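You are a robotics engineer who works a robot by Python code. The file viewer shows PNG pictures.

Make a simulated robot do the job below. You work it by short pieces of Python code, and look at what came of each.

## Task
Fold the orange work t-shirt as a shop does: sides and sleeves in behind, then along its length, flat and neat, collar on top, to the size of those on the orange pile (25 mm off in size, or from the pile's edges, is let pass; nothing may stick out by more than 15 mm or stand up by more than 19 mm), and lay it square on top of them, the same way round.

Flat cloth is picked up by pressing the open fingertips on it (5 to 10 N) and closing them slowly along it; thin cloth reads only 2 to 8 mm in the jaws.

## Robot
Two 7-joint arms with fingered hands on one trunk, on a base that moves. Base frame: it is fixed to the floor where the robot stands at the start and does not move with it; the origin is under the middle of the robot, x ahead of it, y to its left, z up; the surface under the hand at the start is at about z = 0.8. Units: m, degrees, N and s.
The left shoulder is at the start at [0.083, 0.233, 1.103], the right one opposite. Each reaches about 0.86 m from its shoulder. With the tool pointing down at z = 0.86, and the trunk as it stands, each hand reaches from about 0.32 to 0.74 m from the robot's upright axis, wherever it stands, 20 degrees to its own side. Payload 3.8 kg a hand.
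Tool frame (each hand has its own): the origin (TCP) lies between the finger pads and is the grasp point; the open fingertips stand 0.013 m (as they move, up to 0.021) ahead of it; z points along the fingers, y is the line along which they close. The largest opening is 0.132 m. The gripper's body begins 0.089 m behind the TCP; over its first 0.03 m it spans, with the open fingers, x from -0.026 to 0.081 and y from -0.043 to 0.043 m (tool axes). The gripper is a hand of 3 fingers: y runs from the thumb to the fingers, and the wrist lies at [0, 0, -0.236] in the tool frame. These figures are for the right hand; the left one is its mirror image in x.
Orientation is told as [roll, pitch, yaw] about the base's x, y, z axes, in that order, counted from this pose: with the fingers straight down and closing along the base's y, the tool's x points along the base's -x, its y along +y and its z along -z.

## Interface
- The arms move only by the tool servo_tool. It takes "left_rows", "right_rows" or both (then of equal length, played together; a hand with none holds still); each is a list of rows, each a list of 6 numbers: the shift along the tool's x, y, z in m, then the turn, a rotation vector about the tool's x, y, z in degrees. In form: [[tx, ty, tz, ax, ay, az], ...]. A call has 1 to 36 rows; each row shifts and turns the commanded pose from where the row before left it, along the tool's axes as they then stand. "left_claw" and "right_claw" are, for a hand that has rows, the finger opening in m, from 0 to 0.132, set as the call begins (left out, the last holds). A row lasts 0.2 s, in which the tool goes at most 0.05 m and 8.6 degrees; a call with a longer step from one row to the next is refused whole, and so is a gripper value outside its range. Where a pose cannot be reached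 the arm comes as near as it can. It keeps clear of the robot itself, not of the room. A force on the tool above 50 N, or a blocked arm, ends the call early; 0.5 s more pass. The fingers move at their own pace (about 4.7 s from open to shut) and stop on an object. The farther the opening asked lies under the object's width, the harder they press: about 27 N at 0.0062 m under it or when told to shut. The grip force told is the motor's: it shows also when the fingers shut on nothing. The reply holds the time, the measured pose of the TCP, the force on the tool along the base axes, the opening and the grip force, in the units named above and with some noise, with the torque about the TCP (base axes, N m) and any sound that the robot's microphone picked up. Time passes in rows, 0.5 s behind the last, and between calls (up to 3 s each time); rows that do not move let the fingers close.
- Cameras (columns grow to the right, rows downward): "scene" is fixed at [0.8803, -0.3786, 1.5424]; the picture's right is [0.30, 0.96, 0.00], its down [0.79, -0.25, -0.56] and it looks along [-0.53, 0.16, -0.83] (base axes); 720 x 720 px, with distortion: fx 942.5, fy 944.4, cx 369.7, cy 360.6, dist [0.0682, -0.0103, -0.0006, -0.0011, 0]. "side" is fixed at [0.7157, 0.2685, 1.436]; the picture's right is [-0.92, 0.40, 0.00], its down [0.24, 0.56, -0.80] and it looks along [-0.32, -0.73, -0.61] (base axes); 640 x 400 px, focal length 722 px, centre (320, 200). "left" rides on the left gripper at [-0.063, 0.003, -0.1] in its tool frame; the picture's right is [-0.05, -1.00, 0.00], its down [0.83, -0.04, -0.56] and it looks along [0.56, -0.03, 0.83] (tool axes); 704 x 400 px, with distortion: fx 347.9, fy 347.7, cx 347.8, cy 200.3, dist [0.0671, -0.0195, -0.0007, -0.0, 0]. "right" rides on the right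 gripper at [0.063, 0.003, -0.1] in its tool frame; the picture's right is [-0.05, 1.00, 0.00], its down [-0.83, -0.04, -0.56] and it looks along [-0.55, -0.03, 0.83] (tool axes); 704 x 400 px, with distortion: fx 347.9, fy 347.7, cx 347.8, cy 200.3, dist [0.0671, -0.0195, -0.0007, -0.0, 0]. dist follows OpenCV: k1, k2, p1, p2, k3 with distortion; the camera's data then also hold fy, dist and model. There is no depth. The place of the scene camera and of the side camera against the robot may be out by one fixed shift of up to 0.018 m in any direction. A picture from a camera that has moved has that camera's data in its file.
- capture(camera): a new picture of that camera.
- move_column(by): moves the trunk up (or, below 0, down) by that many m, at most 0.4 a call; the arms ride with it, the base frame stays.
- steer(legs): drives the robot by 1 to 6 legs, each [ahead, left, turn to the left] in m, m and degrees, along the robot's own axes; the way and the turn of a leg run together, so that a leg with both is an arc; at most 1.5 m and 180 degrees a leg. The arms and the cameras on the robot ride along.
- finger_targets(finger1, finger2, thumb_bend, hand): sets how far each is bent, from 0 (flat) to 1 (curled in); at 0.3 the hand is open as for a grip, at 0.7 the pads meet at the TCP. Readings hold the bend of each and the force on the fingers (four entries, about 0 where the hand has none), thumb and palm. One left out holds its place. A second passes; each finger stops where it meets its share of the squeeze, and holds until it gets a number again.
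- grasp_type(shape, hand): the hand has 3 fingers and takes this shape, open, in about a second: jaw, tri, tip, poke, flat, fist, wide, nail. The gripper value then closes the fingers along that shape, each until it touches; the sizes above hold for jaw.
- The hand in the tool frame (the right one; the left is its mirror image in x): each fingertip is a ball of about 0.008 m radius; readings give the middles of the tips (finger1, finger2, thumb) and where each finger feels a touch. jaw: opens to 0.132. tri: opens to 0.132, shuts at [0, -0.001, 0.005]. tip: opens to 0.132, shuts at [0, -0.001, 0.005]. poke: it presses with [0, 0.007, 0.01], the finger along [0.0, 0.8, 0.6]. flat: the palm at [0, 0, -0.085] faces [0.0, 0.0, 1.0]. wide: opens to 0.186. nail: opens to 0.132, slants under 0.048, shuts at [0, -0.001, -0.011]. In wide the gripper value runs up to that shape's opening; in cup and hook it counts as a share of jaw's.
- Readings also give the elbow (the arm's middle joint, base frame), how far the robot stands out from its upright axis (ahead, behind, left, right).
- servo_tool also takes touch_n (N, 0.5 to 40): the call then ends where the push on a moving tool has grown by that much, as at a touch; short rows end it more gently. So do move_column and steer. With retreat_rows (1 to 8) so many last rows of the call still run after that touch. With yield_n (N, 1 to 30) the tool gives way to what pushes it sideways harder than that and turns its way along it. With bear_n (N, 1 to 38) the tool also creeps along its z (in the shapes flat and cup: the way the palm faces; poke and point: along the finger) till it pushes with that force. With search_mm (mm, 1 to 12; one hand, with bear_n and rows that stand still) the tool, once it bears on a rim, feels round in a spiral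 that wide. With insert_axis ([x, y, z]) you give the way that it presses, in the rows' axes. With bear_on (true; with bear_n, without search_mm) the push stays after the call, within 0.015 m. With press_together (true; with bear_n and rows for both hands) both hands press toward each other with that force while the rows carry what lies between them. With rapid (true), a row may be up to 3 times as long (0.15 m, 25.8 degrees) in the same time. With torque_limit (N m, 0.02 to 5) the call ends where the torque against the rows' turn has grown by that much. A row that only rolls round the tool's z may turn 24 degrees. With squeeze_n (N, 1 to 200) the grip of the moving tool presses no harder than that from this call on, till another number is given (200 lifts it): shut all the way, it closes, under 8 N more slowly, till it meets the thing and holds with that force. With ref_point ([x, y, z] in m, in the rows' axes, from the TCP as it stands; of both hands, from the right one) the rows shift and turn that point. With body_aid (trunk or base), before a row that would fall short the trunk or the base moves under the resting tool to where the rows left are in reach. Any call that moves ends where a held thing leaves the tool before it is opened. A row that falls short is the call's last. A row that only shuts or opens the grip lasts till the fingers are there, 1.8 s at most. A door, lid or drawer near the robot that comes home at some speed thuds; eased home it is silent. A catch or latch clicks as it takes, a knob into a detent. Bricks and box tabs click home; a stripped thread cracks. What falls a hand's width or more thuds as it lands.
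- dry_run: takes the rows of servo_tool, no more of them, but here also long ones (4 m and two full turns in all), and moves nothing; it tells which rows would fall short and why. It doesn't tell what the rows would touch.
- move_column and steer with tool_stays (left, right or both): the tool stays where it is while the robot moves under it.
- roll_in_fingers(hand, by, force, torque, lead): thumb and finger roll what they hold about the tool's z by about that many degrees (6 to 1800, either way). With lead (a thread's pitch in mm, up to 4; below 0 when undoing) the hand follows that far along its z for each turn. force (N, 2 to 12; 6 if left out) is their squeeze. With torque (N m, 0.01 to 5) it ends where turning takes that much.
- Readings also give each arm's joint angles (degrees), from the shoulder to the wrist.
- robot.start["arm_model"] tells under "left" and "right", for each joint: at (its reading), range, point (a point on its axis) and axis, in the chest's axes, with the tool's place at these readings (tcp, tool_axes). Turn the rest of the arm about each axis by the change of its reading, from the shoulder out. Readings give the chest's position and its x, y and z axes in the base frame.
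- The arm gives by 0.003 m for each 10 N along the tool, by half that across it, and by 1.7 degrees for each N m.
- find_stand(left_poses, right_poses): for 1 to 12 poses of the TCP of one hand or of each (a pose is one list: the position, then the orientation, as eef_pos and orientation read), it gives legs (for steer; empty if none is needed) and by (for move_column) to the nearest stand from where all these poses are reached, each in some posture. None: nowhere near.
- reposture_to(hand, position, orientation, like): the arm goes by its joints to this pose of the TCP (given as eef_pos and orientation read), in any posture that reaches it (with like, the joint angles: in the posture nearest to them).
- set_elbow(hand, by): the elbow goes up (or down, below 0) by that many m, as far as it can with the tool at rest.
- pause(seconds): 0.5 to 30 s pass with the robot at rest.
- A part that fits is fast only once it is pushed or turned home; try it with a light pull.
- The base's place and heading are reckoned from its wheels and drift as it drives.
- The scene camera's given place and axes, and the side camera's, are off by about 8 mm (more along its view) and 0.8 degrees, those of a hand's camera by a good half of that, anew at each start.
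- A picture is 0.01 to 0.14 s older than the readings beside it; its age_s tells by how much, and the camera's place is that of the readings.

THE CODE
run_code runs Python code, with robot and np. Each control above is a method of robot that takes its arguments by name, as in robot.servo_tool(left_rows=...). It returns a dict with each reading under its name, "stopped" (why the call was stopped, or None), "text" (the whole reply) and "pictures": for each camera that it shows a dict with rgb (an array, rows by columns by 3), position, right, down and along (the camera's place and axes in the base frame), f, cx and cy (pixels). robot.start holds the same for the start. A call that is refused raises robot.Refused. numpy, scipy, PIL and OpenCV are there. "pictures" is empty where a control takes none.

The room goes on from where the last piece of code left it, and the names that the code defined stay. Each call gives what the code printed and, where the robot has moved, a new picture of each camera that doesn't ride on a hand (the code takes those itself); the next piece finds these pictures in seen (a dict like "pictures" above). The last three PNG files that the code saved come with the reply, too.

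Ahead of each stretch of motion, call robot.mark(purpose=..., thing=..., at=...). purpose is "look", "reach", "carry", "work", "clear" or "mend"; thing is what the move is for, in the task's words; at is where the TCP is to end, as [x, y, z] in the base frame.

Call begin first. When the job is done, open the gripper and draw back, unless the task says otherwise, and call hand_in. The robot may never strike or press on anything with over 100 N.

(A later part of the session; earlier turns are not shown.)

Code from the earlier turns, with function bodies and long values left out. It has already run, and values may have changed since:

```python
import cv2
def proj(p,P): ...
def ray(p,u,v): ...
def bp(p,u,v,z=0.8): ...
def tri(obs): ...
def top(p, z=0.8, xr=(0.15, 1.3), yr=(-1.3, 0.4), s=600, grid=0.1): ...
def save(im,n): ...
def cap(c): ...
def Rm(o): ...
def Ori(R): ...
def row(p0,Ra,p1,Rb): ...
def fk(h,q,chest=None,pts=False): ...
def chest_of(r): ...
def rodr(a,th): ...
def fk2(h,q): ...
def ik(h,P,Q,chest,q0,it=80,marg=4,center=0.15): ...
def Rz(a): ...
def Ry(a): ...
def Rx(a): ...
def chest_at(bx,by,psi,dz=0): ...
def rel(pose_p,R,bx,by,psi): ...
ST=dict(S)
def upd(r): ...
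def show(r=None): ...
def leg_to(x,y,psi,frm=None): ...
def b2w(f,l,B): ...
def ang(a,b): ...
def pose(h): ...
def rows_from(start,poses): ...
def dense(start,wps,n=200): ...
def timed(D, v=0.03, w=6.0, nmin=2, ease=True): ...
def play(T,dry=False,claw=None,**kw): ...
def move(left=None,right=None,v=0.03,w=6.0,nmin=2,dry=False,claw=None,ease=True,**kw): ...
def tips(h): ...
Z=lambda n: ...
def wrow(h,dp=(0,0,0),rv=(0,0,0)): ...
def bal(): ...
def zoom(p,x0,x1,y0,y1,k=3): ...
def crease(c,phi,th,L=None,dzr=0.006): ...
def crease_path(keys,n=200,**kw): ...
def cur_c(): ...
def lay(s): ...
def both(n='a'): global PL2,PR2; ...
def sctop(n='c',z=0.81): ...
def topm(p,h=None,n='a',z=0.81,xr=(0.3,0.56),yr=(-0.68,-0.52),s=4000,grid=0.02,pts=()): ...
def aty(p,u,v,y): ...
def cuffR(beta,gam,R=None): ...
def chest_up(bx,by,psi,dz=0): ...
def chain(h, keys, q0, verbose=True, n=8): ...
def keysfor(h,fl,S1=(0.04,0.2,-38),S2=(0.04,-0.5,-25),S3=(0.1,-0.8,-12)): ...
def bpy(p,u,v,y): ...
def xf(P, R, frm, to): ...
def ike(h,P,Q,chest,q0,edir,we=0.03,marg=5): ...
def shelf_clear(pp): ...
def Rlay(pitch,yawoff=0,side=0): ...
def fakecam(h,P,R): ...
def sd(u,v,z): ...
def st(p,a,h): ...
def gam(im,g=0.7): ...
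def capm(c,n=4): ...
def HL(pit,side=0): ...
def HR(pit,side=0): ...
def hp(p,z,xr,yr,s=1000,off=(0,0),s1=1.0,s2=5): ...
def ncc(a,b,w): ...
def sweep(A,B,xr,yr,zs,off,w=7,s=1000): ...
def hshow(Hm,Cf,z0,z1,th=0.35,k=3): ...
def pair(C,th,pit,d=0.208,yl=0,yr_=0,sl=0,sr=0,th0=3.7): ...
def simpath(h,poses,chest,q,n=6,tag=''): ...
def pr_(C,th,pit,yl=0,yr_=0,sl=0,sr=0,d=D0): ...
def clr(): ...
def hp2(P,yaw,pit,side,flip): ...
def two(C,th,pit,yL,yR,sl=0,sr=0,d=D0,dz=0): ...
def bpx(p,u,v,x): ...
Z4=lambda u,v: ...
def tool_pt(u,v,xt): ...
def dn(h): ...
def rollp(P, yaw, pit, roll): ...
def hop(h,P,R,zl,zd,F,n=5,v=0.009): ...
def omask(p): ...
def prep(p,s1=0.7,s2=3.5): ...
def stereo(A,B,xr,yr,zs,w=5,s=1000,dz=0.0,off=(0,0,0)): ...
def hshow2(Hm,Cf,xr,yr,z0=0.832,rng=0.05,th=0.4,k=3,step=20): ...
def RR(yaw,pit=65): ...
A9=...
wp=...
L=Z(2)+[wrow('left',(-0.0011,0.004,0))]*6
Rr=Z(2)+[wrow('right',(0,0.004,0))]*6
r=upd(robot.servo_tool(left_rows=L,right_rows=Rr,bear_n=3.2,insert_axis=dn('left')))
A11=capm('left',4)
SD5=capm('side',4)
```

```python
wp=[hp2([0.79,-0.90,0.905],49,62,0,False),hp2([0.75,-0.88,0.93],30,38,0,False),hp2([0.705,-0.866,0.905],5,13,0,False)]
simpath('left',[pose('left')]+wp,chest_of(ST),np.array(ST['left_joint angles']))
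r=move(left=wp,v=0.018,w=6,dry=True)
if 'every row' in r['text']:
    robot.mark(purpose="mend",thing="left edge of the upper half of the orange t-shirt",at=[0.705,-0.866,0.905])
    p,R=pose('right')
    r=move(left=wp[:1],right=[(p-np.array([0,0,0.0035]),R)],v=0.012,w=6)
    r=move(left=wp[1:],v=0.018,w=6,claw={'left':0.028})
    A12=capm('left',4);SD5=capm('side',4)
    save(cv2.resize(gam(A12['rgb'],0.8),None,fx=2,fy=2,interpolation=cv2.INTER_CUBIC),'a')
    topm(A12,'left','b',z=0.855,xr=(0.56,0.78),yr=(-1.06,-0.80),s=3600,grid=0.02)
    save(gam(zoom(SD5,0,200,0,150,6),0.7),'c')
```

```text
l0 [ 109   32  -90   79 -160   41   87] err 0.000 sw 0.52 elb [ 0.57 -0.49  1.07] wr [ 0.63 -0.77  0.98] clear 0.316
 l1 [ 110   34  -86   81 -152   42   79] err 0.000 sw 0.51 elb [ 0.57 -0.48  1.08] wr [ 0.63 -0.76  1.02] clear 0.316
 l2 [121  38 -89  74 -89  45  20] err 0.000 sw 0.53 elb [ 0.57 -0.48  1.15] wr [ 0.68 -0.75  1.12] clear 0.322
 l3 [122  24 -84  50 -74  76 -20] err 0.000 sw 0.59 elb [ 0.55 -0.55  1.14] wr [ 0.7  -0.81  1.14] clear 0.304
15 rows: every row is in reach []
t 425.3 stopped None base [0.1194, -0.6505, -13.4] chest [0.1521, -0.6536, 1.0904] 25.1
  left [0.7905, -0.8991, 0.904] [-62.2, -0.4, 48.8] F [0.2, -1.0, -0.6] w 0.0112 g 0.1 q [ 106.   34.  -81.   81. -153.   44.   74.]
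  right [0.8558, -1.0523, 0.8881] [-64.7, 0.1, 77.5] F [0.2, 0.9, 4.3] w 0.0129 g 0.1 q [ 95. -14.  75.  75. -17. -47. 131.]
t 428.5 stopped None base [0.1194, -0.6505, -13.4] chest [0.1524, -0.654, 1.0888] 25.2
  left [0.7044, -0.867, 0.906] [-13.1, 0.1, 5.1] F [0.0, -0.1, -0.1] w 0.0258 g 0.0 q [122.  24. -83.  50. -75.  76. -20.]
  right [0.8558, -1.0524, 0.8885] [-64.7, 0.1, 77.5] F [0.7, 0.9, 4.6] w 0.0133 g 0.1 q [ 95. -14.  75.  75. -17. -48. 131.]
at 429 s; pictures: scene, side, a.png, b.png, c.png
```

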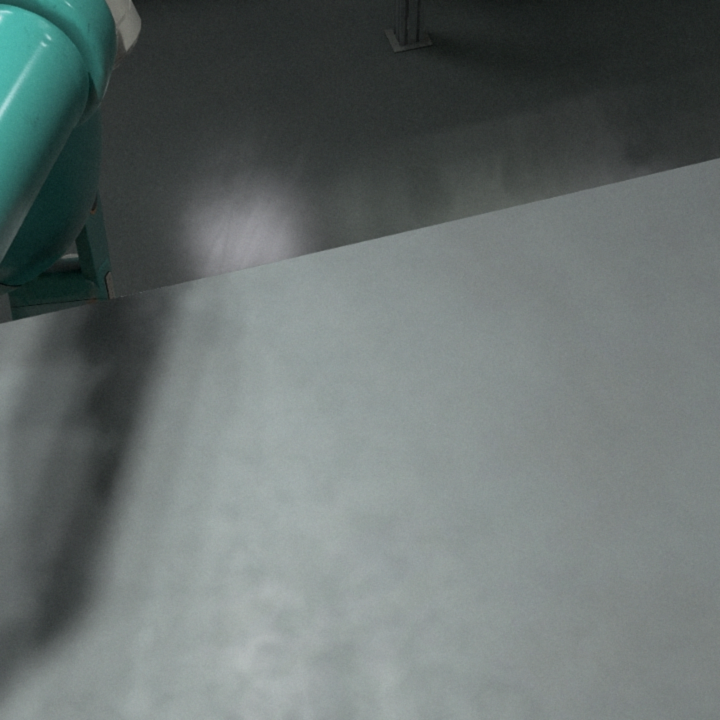

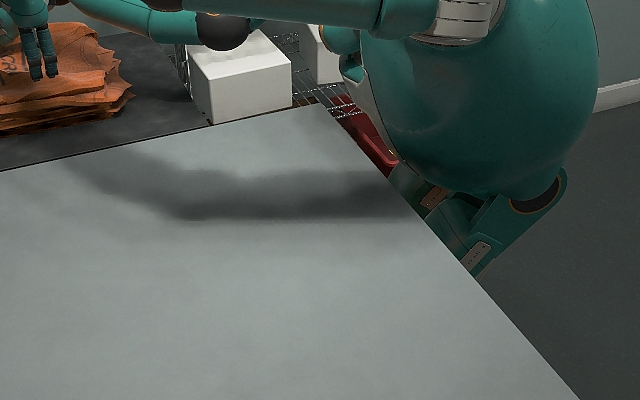

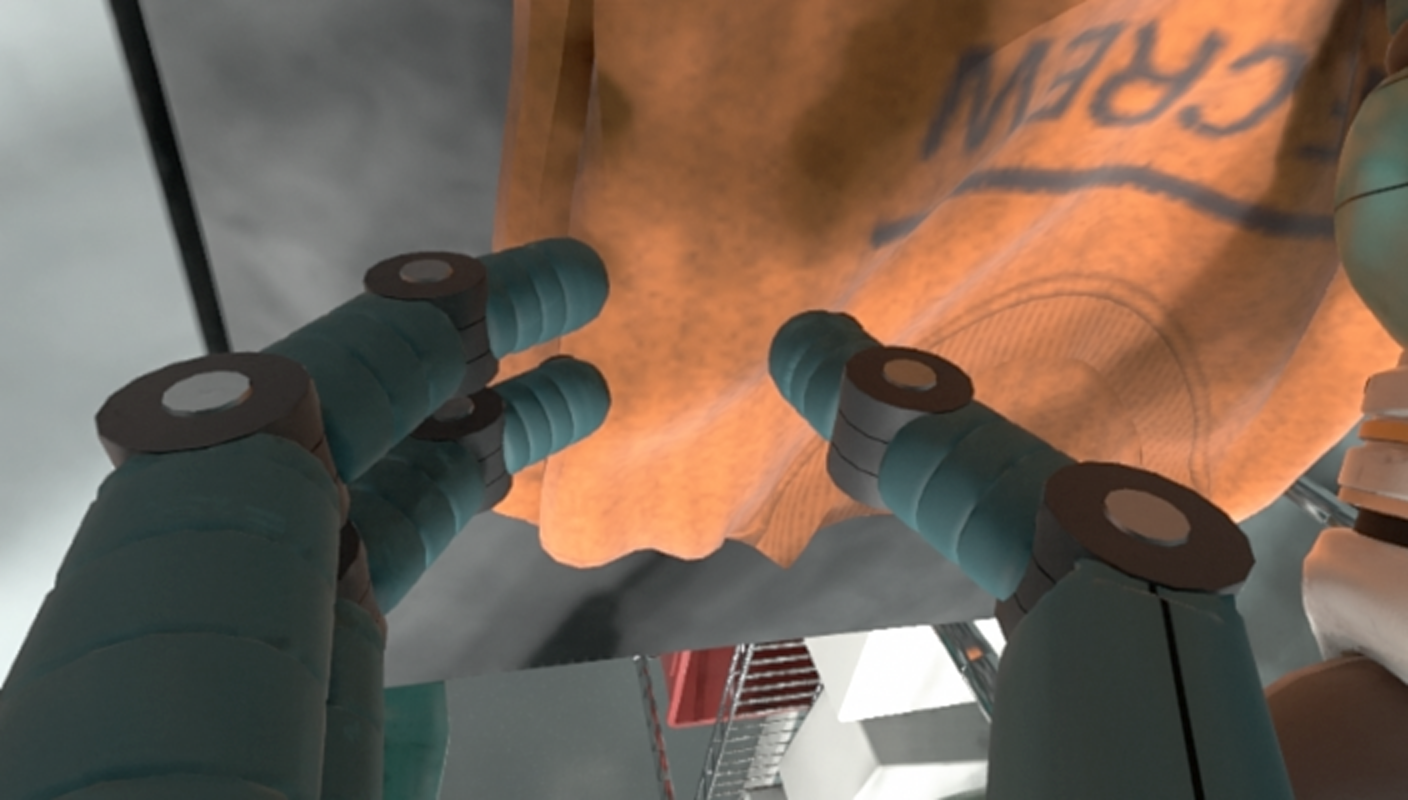

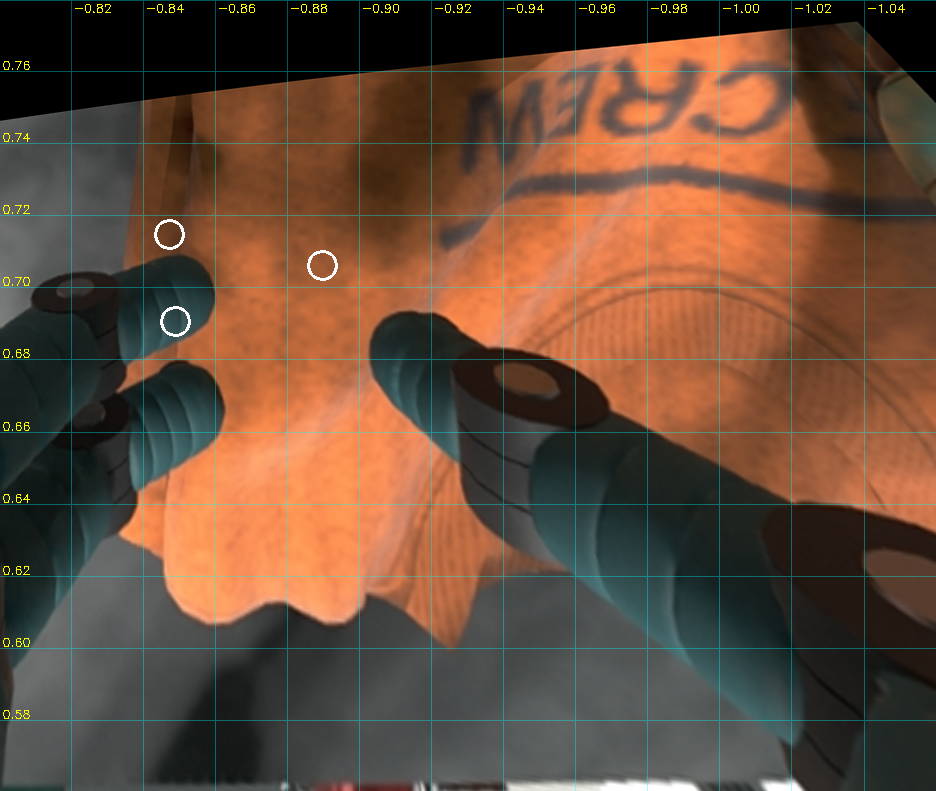

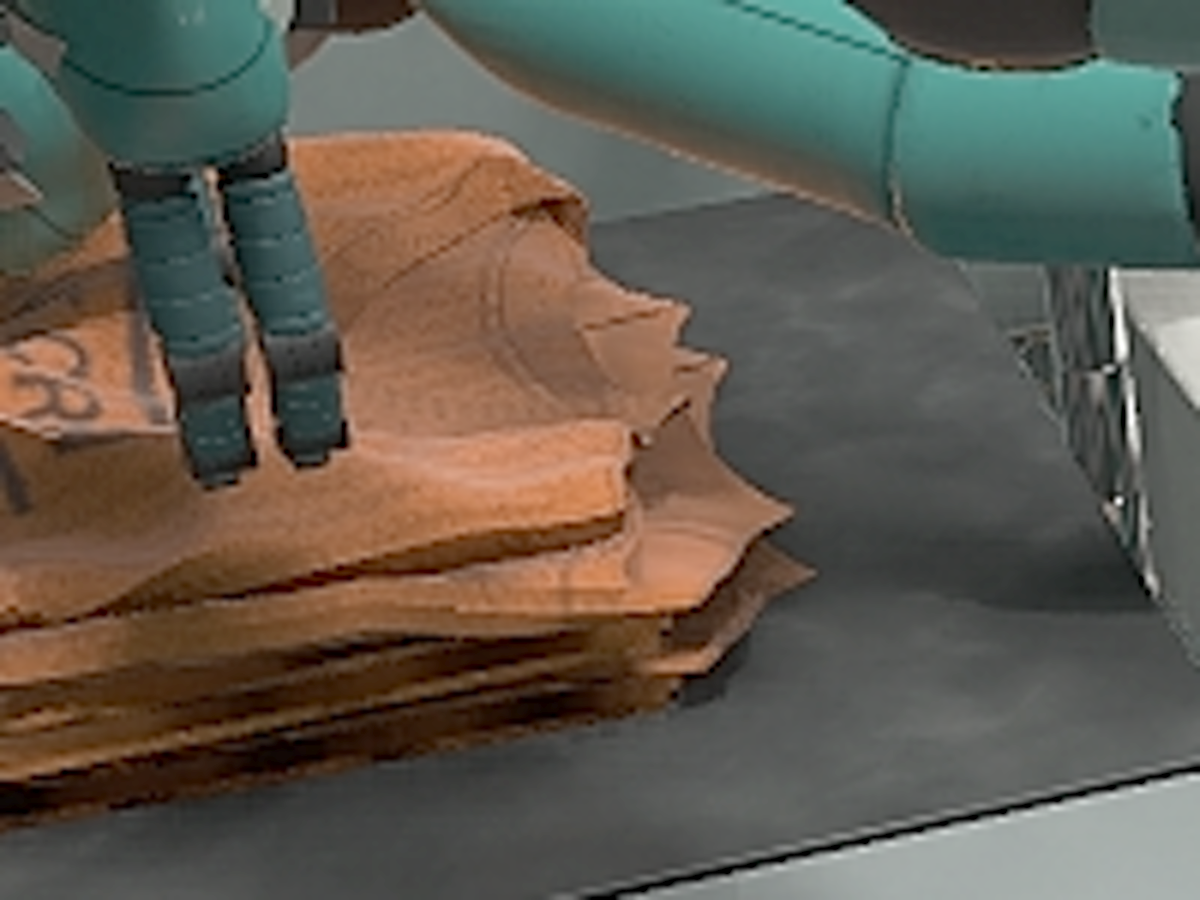

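```python
robot.mark(purpose="mend",thing="left edge of the upper half of the orange t-shirt",at=[0.682,-0.855,0.860])
wp=[hp2([0.684,-0.858,0.885],4,12,0,False),hp2([0.682,-0.858,0.863],4,12,0,False)]
r=move(left=wp,v=0.009,w=3)
A12=capm('left',3)
r=upd(robot.servo_tool(left_rows=[wrow('left',(0,0.0007,-0.0006))]*5+Z(3),left_claw=0.0,squeeze_n=20));show(r)
A13=capm('left',4);SD5=capm('side',4)
save(cv2.resize(gam(A12['rgb'],0.8),None,fx=2,fy=2,interpolation=cv2.INTER_CUBIC),'a')
save(cv2.resize(gam(A13['rgb'],0.8),None,fx=2,fy=2,interpolation=cv2.INTER_CUBIC),'b')
save(gam(zoom(SD5,0,200,0,150,6),0.7),'c')
```

```text
t 430.5 stopped None base [0.1194, -0.6505, -13.4] chest [0.1525, -0.654, 1.0888] 25.2
  left [0.6825, -0.8578, 0.8626] [-12.1, 0.1, 4.1] F [0.3, -0.1, -0.4] w 0.0258 g 0.1 q [119.  26. -85.  60. -78.  72. -15.]
  right [0.8558, -1.0524, 0.8884] [-64.7, 0.1, 77.5] F [0.6, 1.0, 4.6] w 0.0129 g 0.1 q [ 95. -14.  75.  75. -17. -48. 131.]
t 434.0 stopped None base [0.1194, -0.6505, -13.4] chest [0.1524, -0.654, 1.0889] 25.2
  left [0.6824, -0.8545, 0.8603] [-12.1, 0.1, 4.1] F [0.1, -1.1, 0.9] w 0.0 g 20.0 q [118.  27. -85.  61. -78.  72. -14.]
  right [0.8557, -1.0523, 0.8883] [-64.7, 0.1, 77.5] F [0.5, 1.1, 4.6] w 0.0129 g 0.0 q [ 95. -14.  75.  75. -17. -48. 131.]
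at 434 s; pictures: scene, side, a.png, b.png, c.png
```

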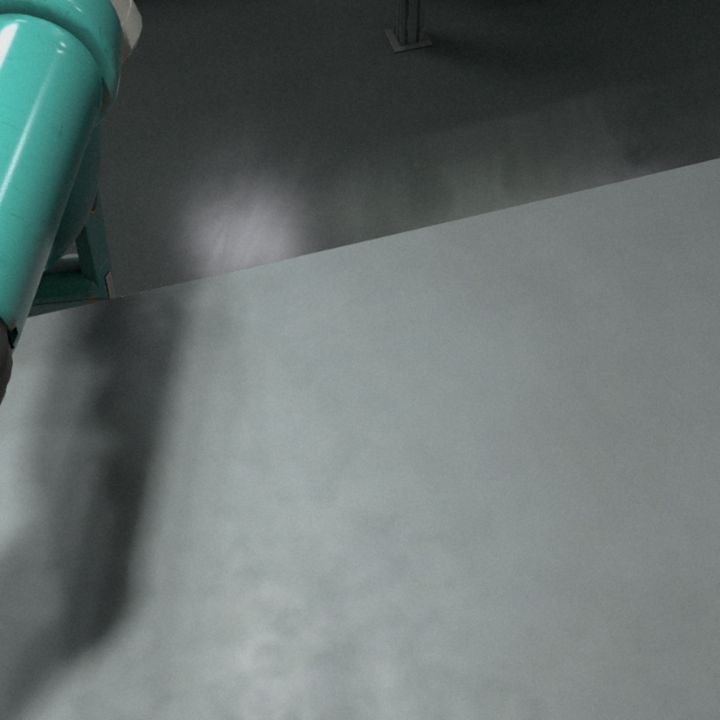

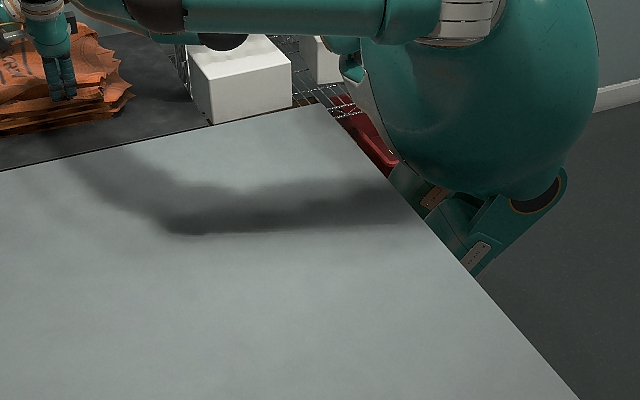

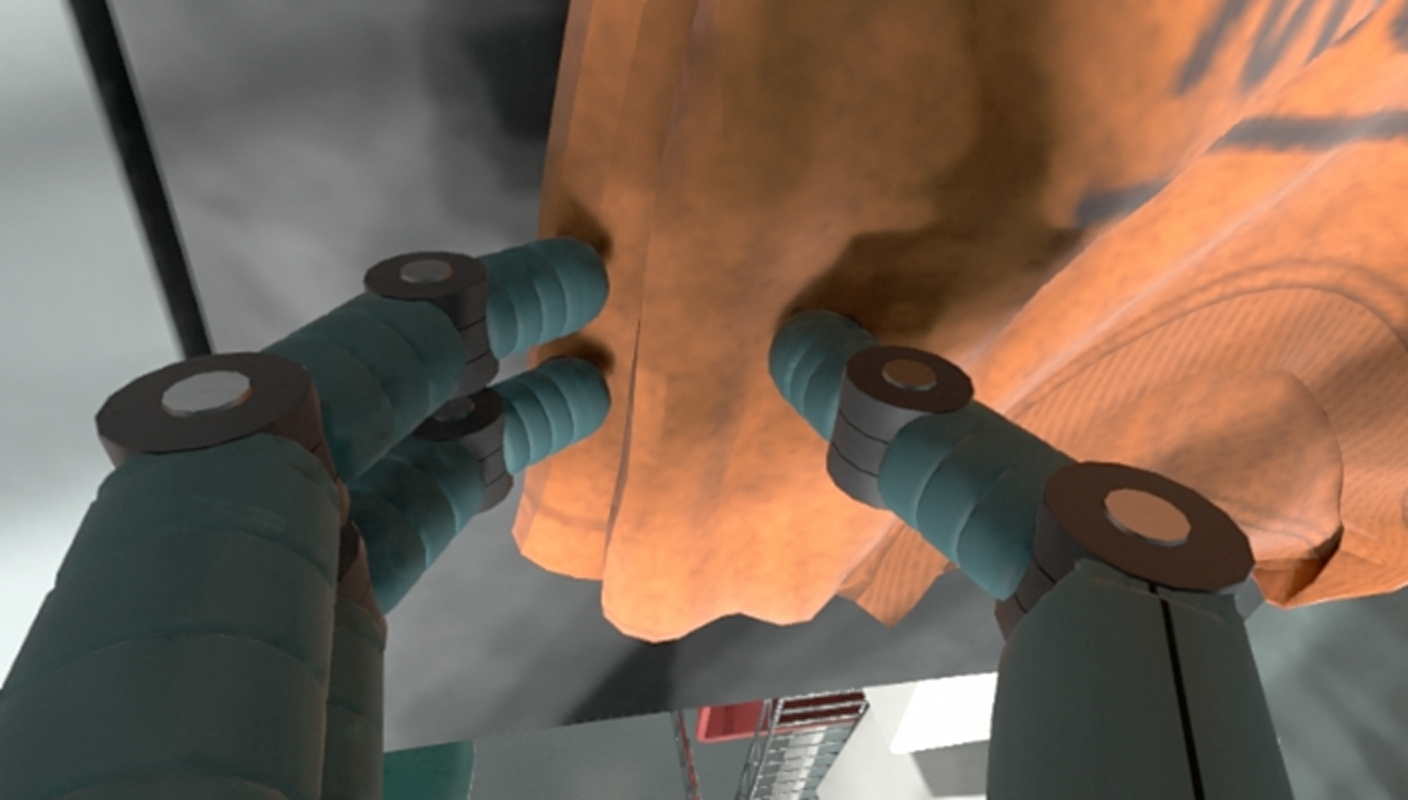

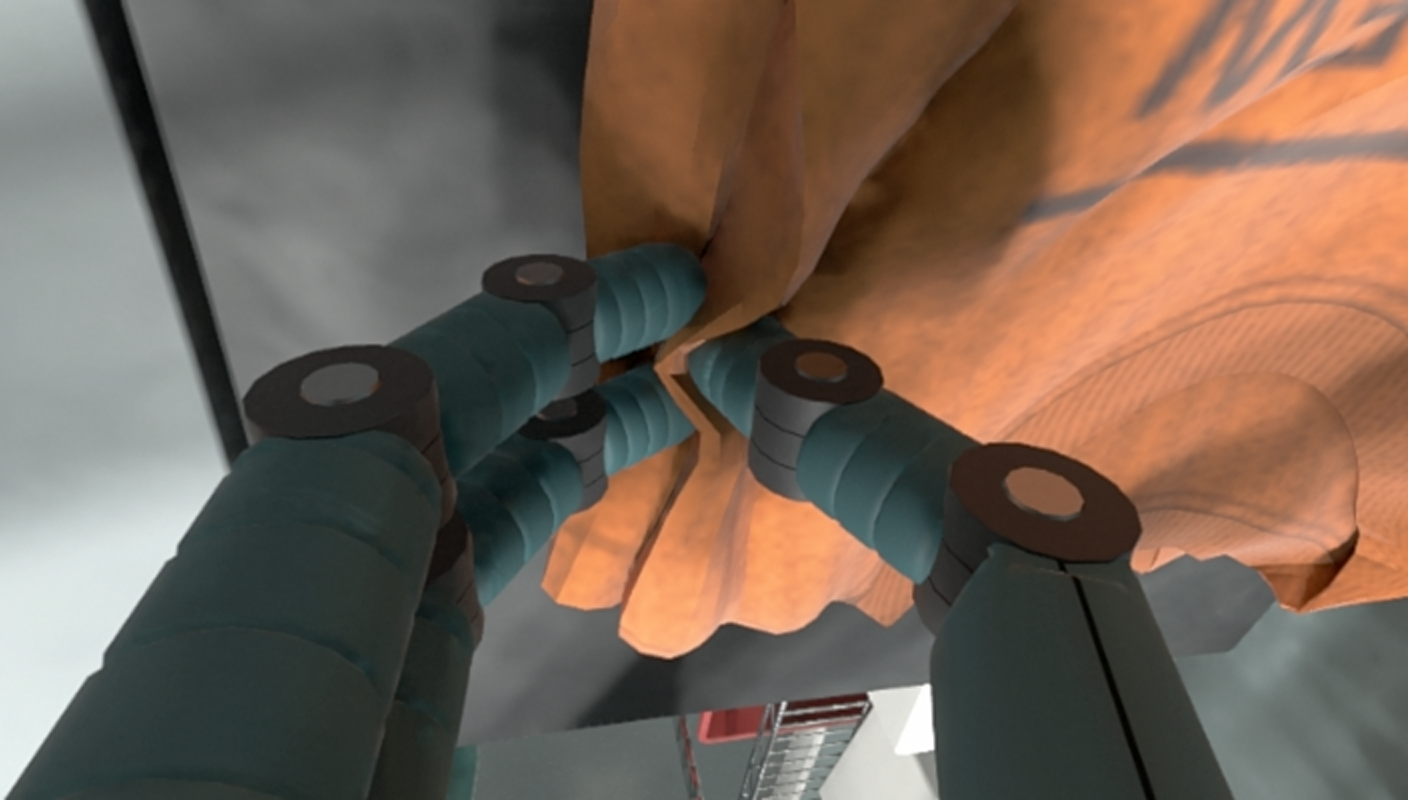

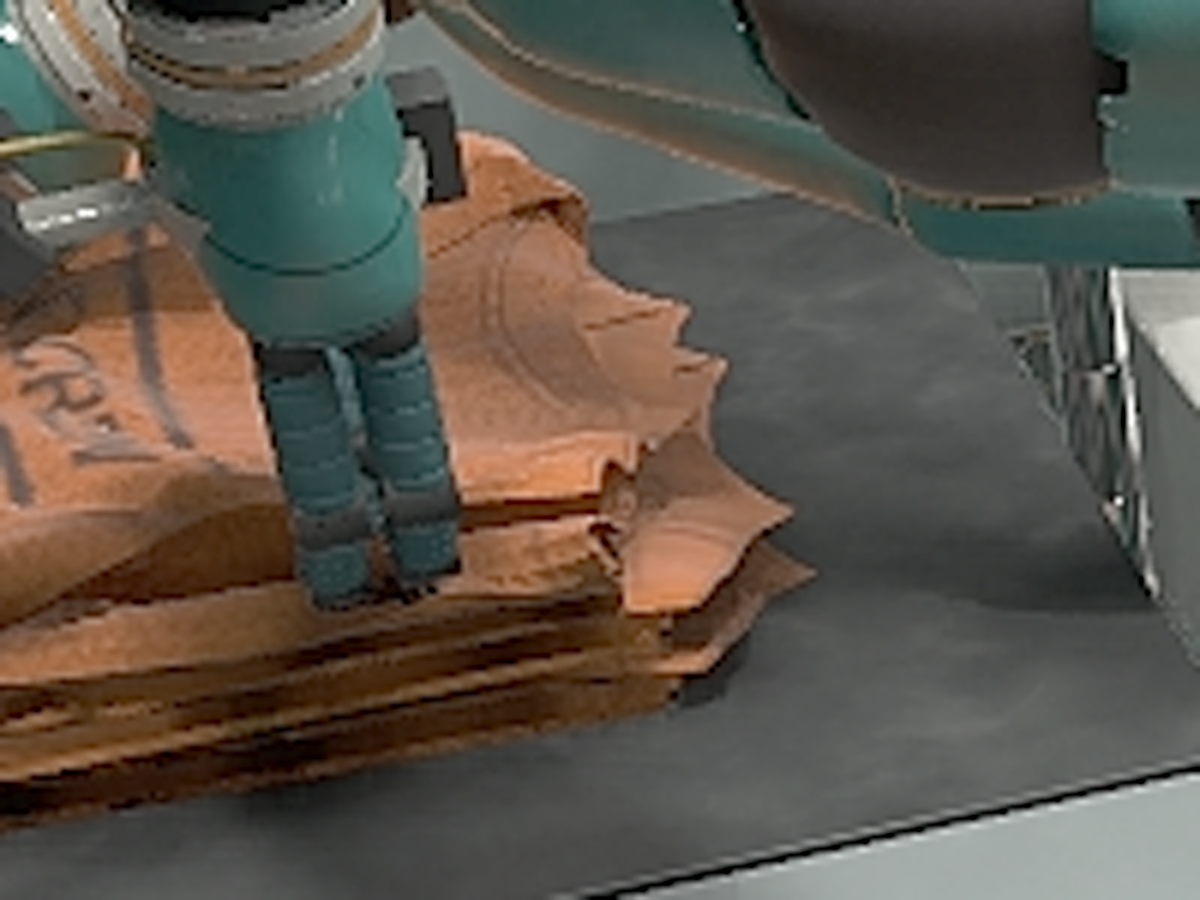

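```python
robot.mark(purpose="mend",thing="draw the upper half of the orange t-shirt taut to the left edge",at=[0.671,-0.841,0.870])
wp=[hp2([0.680,-0.853,0.872],4,16,0,False),hp2([0.671,-0.841,0.872],4,32,0,False)]
r=move(left=wp,v=0.004,w=3)
A13=capm('left',4);SD5=capm('side',4);B7=capm('right',3)
save(cv2.resize(gam(A13['rgb'],0.8),None,fx=2,fy=2,interpolation=cv2.INTER_CUBIC),'a')
save(gam(zoom(SD5,0,200,0,150,6),0.7),'b')
topm(A13,'left','c',z=0.855,xr=(0.56,0.75),yr=(-1.12,-0.80),s=3600,grid=0.02)
```

```text
t 436.7 stopped None base [0.1194, -0.6505, -13.4] chest [0.1522, -0.6538, 1.0898] 25.1
  left [0.671, -0.841, 0.8717] [-31.6, 0.2, 4.2] F [1.3, -1.6, -0.5] w 0.0 g 20.3 q [111.  43. -81.  84. -82.  52.  -9.]
  right [0.8557, -1.0521, 0.8883] [-64.7, 0.1, 77.5] F [-0.1, 1.7, 4.4] w 0.0133 g 0.0 q [ 95. -14.  75.  75. -17. -48. 131.]
at 437 s; pictures: scene, side, a.png, b.png, c.png
```

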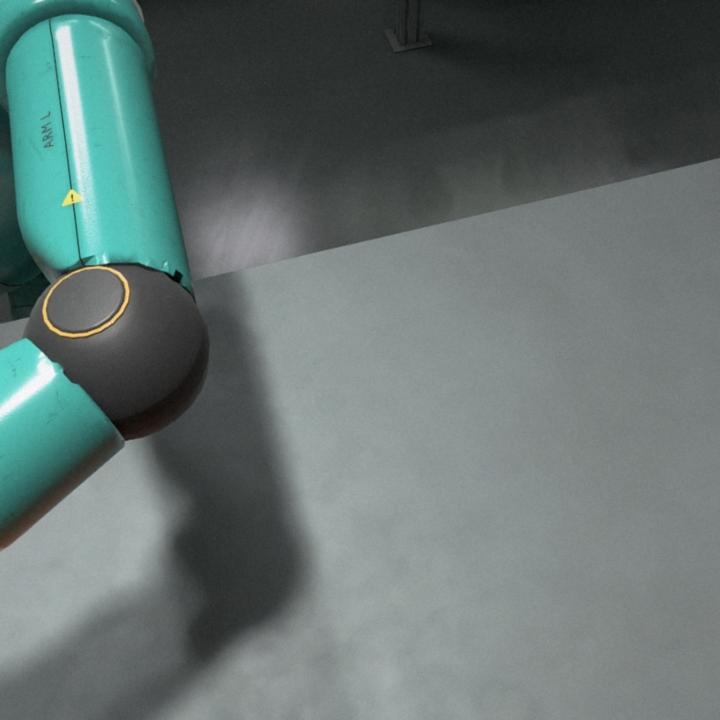

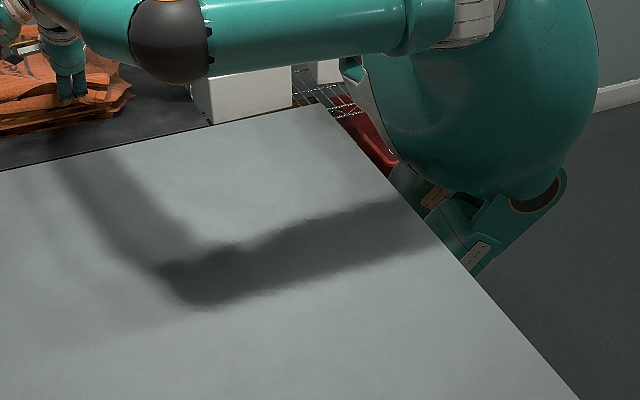

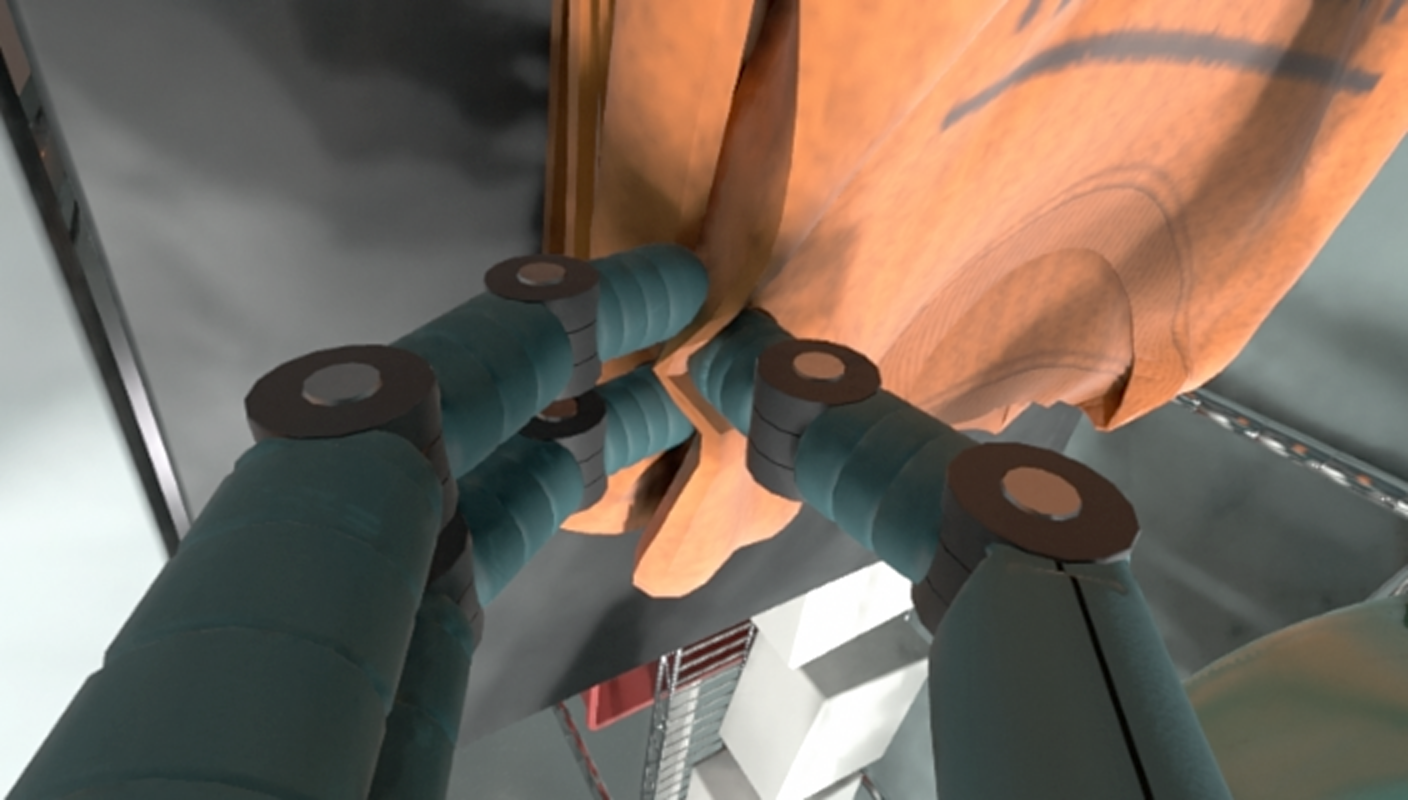

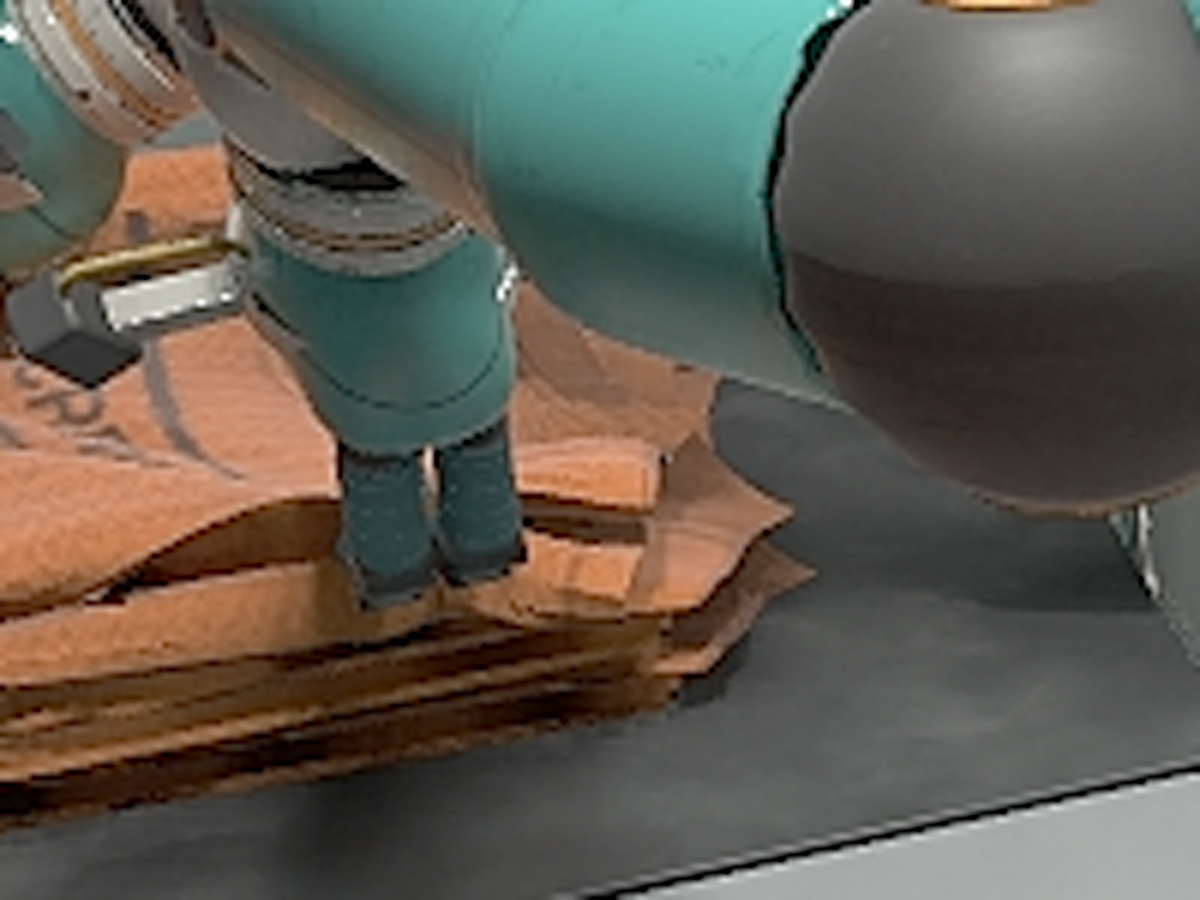

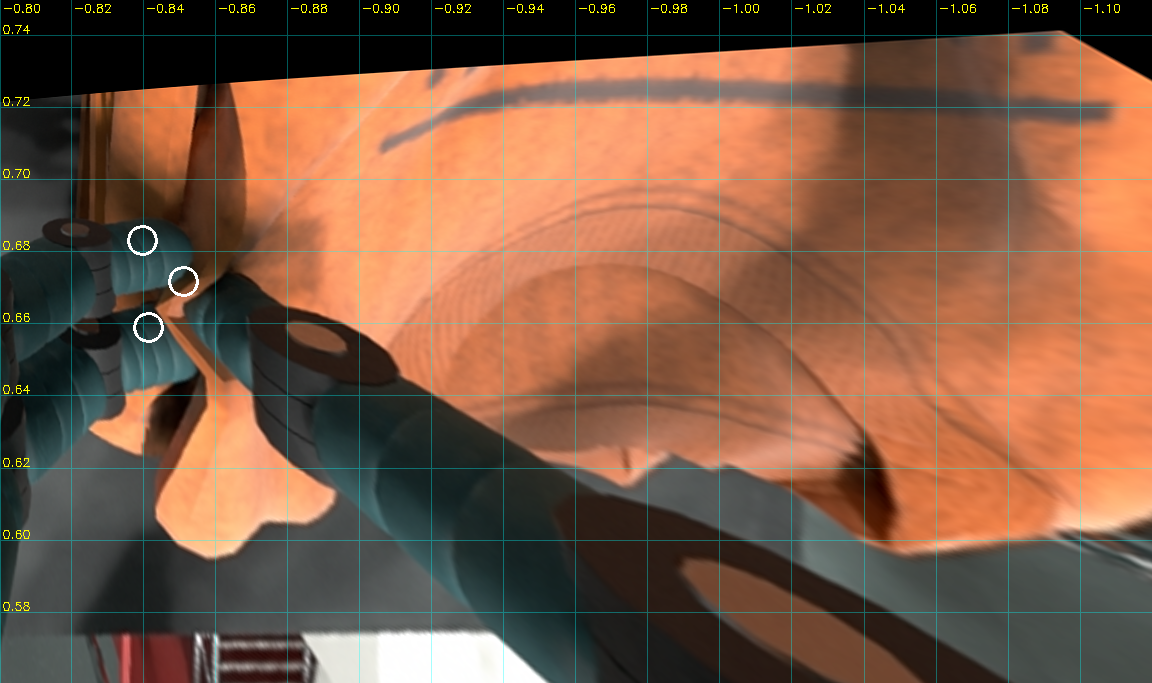

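```python
robot.mark(purpose="clear",thing="left edge of the orange t-shirt",at=[0.672,-0.815,0.862])
r=move(left=[hp2([0.671,-0.838,0.866],4,36,0,False)],v=0.003,w=2)
rows=[wrow('left',(0,0.001,0.001))]*5+[wrow('left',(0,0.004,-0.001))]*2+[wrow('left',(0,0.004,-0.003))]*3
r=upd(robot.servo_tool(left_rows=rows,left_claw=0.02));show(r)
A13=capm('left',4);SD5=capm('side',4)
save(cv2.resize(gam(A13['rgb'],0.8),None,fx=2,fy=2,interpolation=cv2.INTER_CUBIC),'a')
save(gam(zoom(SD5,0,200,0,150,6),0.7),'b')
topm(A13,'left','c',z=0.852,xr=(0.56,0.75),yr=(-1.12,-0.80),s=3600,grid=0.02);print(tips('left'))
```

```text
t 438.1 stopped None base [0.1193, -0.6505, -13.4] chest [0.1522, -0.6537, 1.0898] 25.1
  left [0.6716, -0.8381, 0.8656] [-36.1, 0.0, 3.8] F [1.2, -1.9, -0.7] w 0.0 g 19.8 q [108.  46. -80.  87. -83.  47. -11.]
  right [0.8557, -1.052, 0.8883] [-64.7, 0.1, 77.5] F [-0.2, 1.5, 4.4] w 0.0126 g 0.1 q [ 95. -14.  75.  75. -17. -48. 131.]
t 441.2 stopped None base [0.1194, -0.6505, -13.4] chest [0.1522, -0.6537, 1.0898] 25.1
  left [0.6719, -0.813, 0.8602] [-36.1, 0.1, 3.7] F [0.3, -1.2, -0.6] w 0.0211 g 0.1 q [106.  50. -80.  91. -83.  46. -12.]
  right [0.8559, -1.0522, 0.8883] [-64.7, 0.1, 77.5] F [0.3, 1.1, 4.4] w 0.0139 g 0.1 q [ 95. -14.  75.  75. -17. -47. 131.]
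[[ 0.683 -0.8    0.846]
 [ 0.659 -0.802  0.846]
 [ 0.673 -0.831  0.869]]
at 441 s; pictures: scene, side, a.png, b.png, c.png
```

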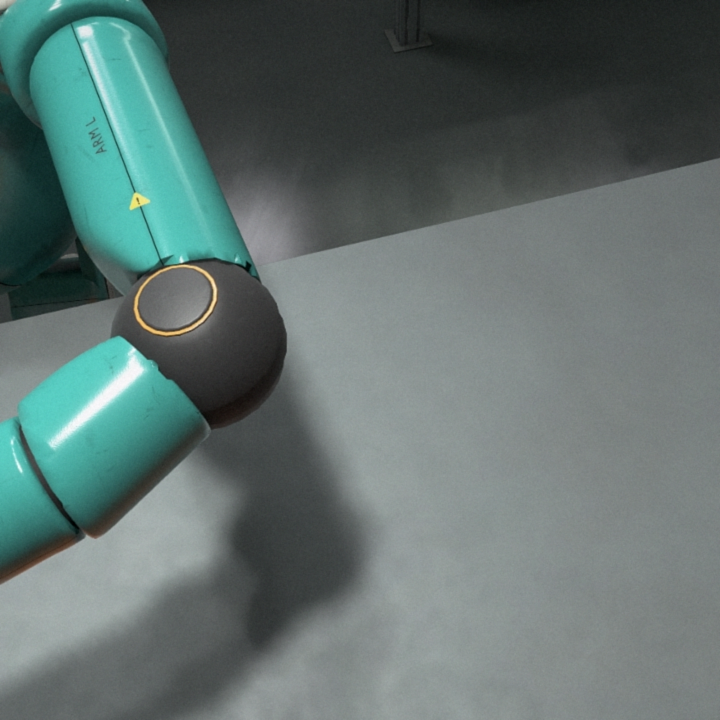

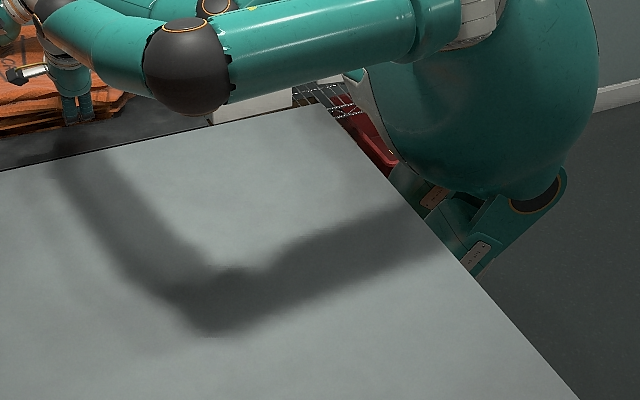

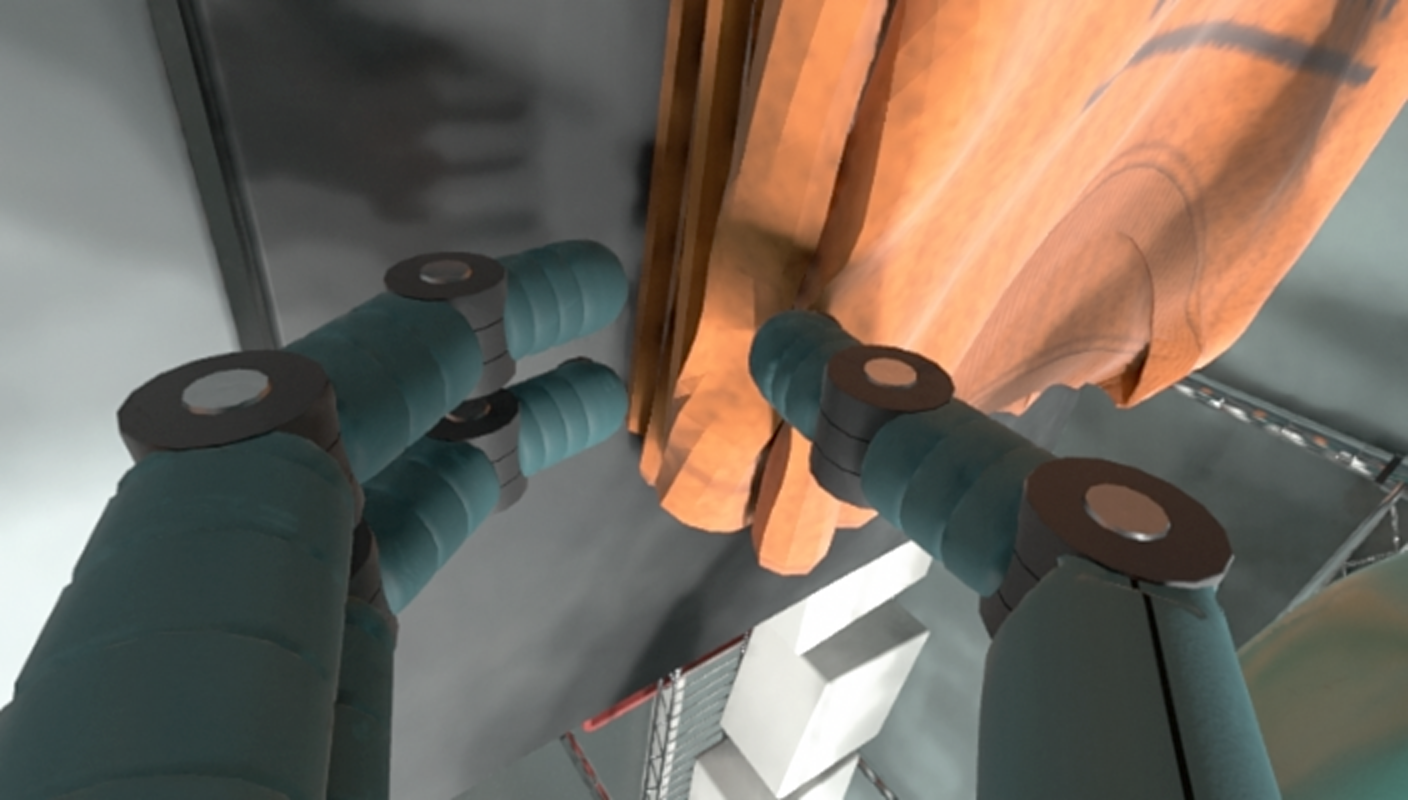

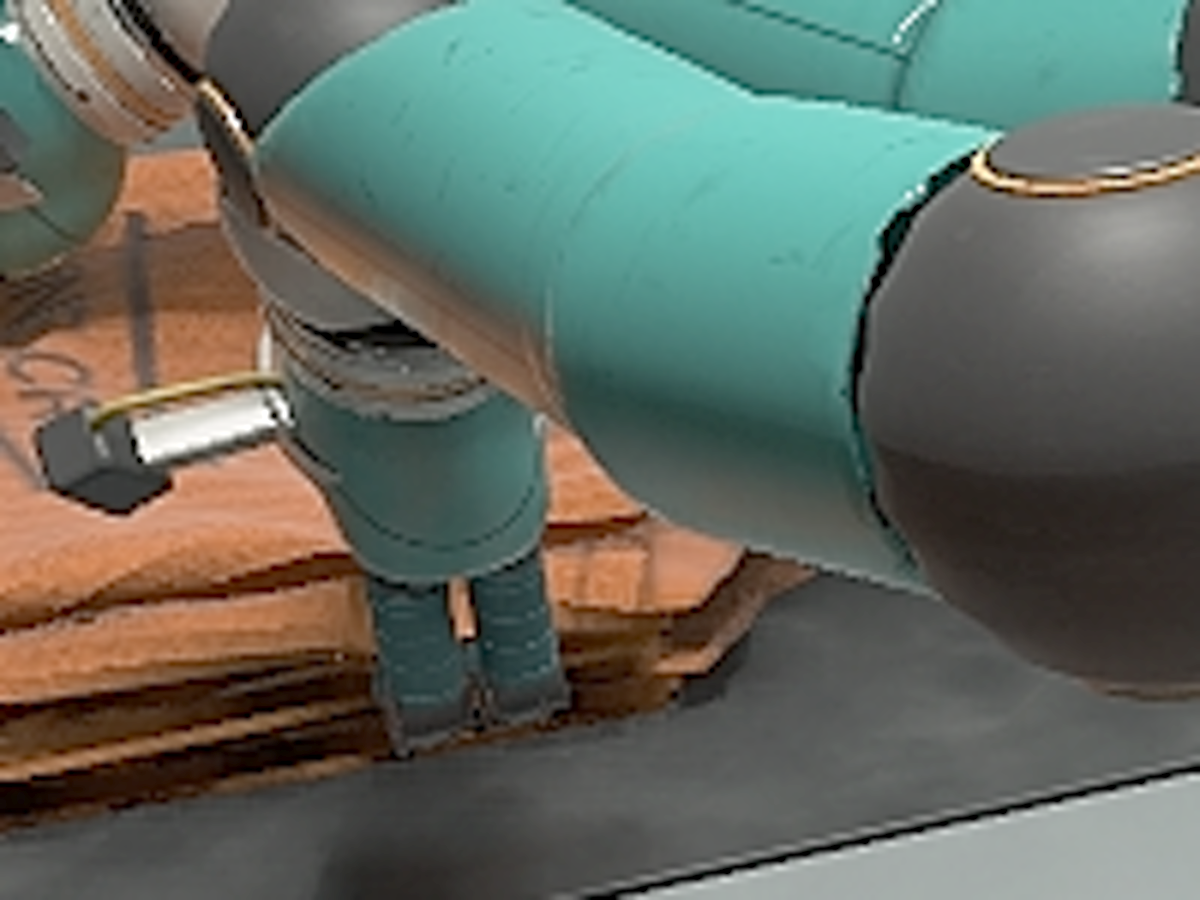

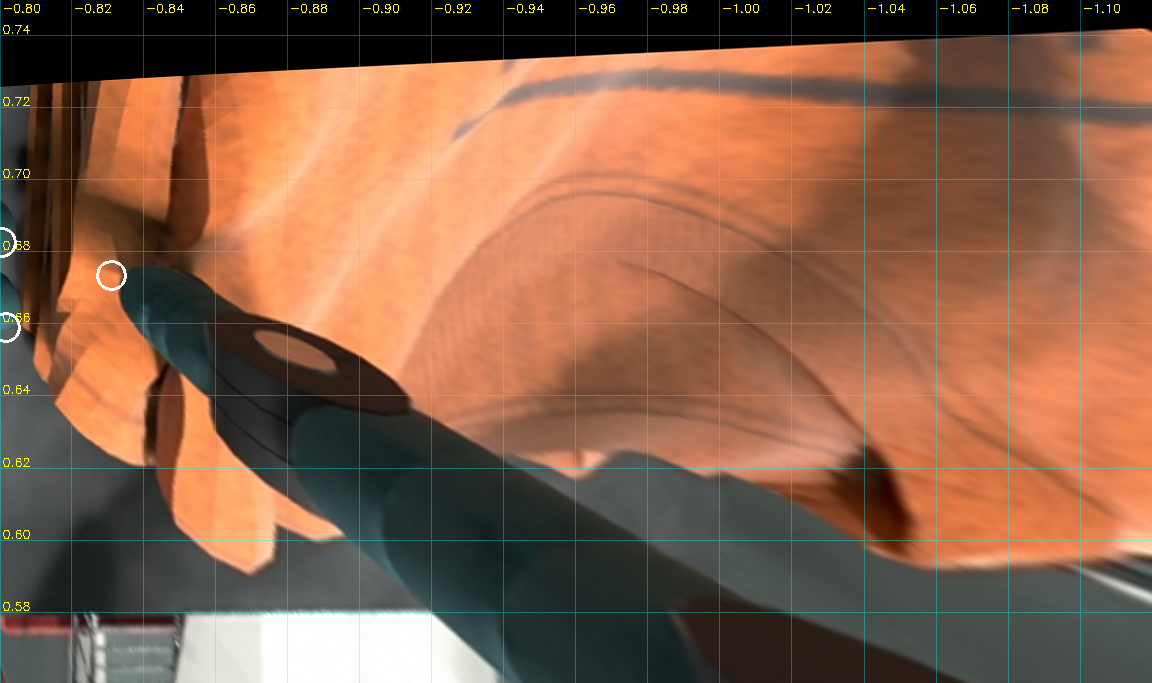

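```python
robot.mark(purpose="work",thing="push the hem corner of the orange t-shirt in",at=[0.641,-0.853,0.867])
wp=[hp2([0.662,-0.815,0.870],3,36,0,False),hp2([0.642,-0.822,0.868],2,36,0,False)]
r=move(left=wp,v=0.005,w=2,claw={'left':0.05});print(tips('left'))
A13=capm('left',3)
t=tips('left');dy=-0.829-t[:2,1].mean();dz=0.8455-t[:2,2].mean()
p,R=pose('left');r=move(left=[(p+np.array([0,dy,dz]),R)],v=0.005,w=2);print(tips('left'))
A14=capm('left',3);SD5=capm('side',4)
save(cv2.resize(gam(A13['rgb'],0.8),None,fx=2,fy=2,interpolation=cv2.INTER_CUBIC),'a')
save(cv2.resize(gam(A14['rgb'],0.8),None,fx=2,fy=2,interpolation=cv2.INTER_CUBIC),'b')
save(gam(zoom(SD5,0,200,0,150,6),0.7),'c')
```

```text
t 443.7 stopped None base [0.1194, -0.6505, -13.4] chest [0.1522, -0.6537, 1.0898] 25.1
  left [0.6418, -0.8226, 0.8676] [-36.1, 0.0, 1.9] F [0.4, -0.1, -0.2] w 0.05 g 0.0 q [108.  50. -80.  96. -85.  46.  -7.]
  right [0.8558, -1.0522, 0.8882] [-64.7, 0.1, 77.5] F [0.1, 1.2, 4.2] w 0.0126 g 0.1 q [ 95. -14.  75.  75. -17. -47. 131.]
[[ 0.654 -0.798  0.844]
 [ 0.629 -0.799  0.844]
 [ 0.644 -0.852  0.884]]
t 445.9 stopped None base [0.1194, -0.6505, -13.4] chest [0.1522, -0.6537, 1.0898] 25.1
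  left [0.642, -0.8529, 0.8691] [-36.1, 0.0, 1.9] F [0.3, -0.4, -0.5] w 0.05 g 0.0 q [109.  44. -80.  91. -86.  47.  -6.]
  right [0.8559, -1.0521, 0.8883] [-64.7, 0.1, 77.5] F [0.4, 1.2, 4.4] w 0.0133 g 0.1 q [ 95. -14.  75.  75. -17. -47. 131.]
[[ 0.654 -0.829  0.845]
 [ 0.629 -0.829  0.845]
 [ 0.644 -0.883  0.886]]
at 446 s; pictures: scene, side, a.png, b.png, c.png
```

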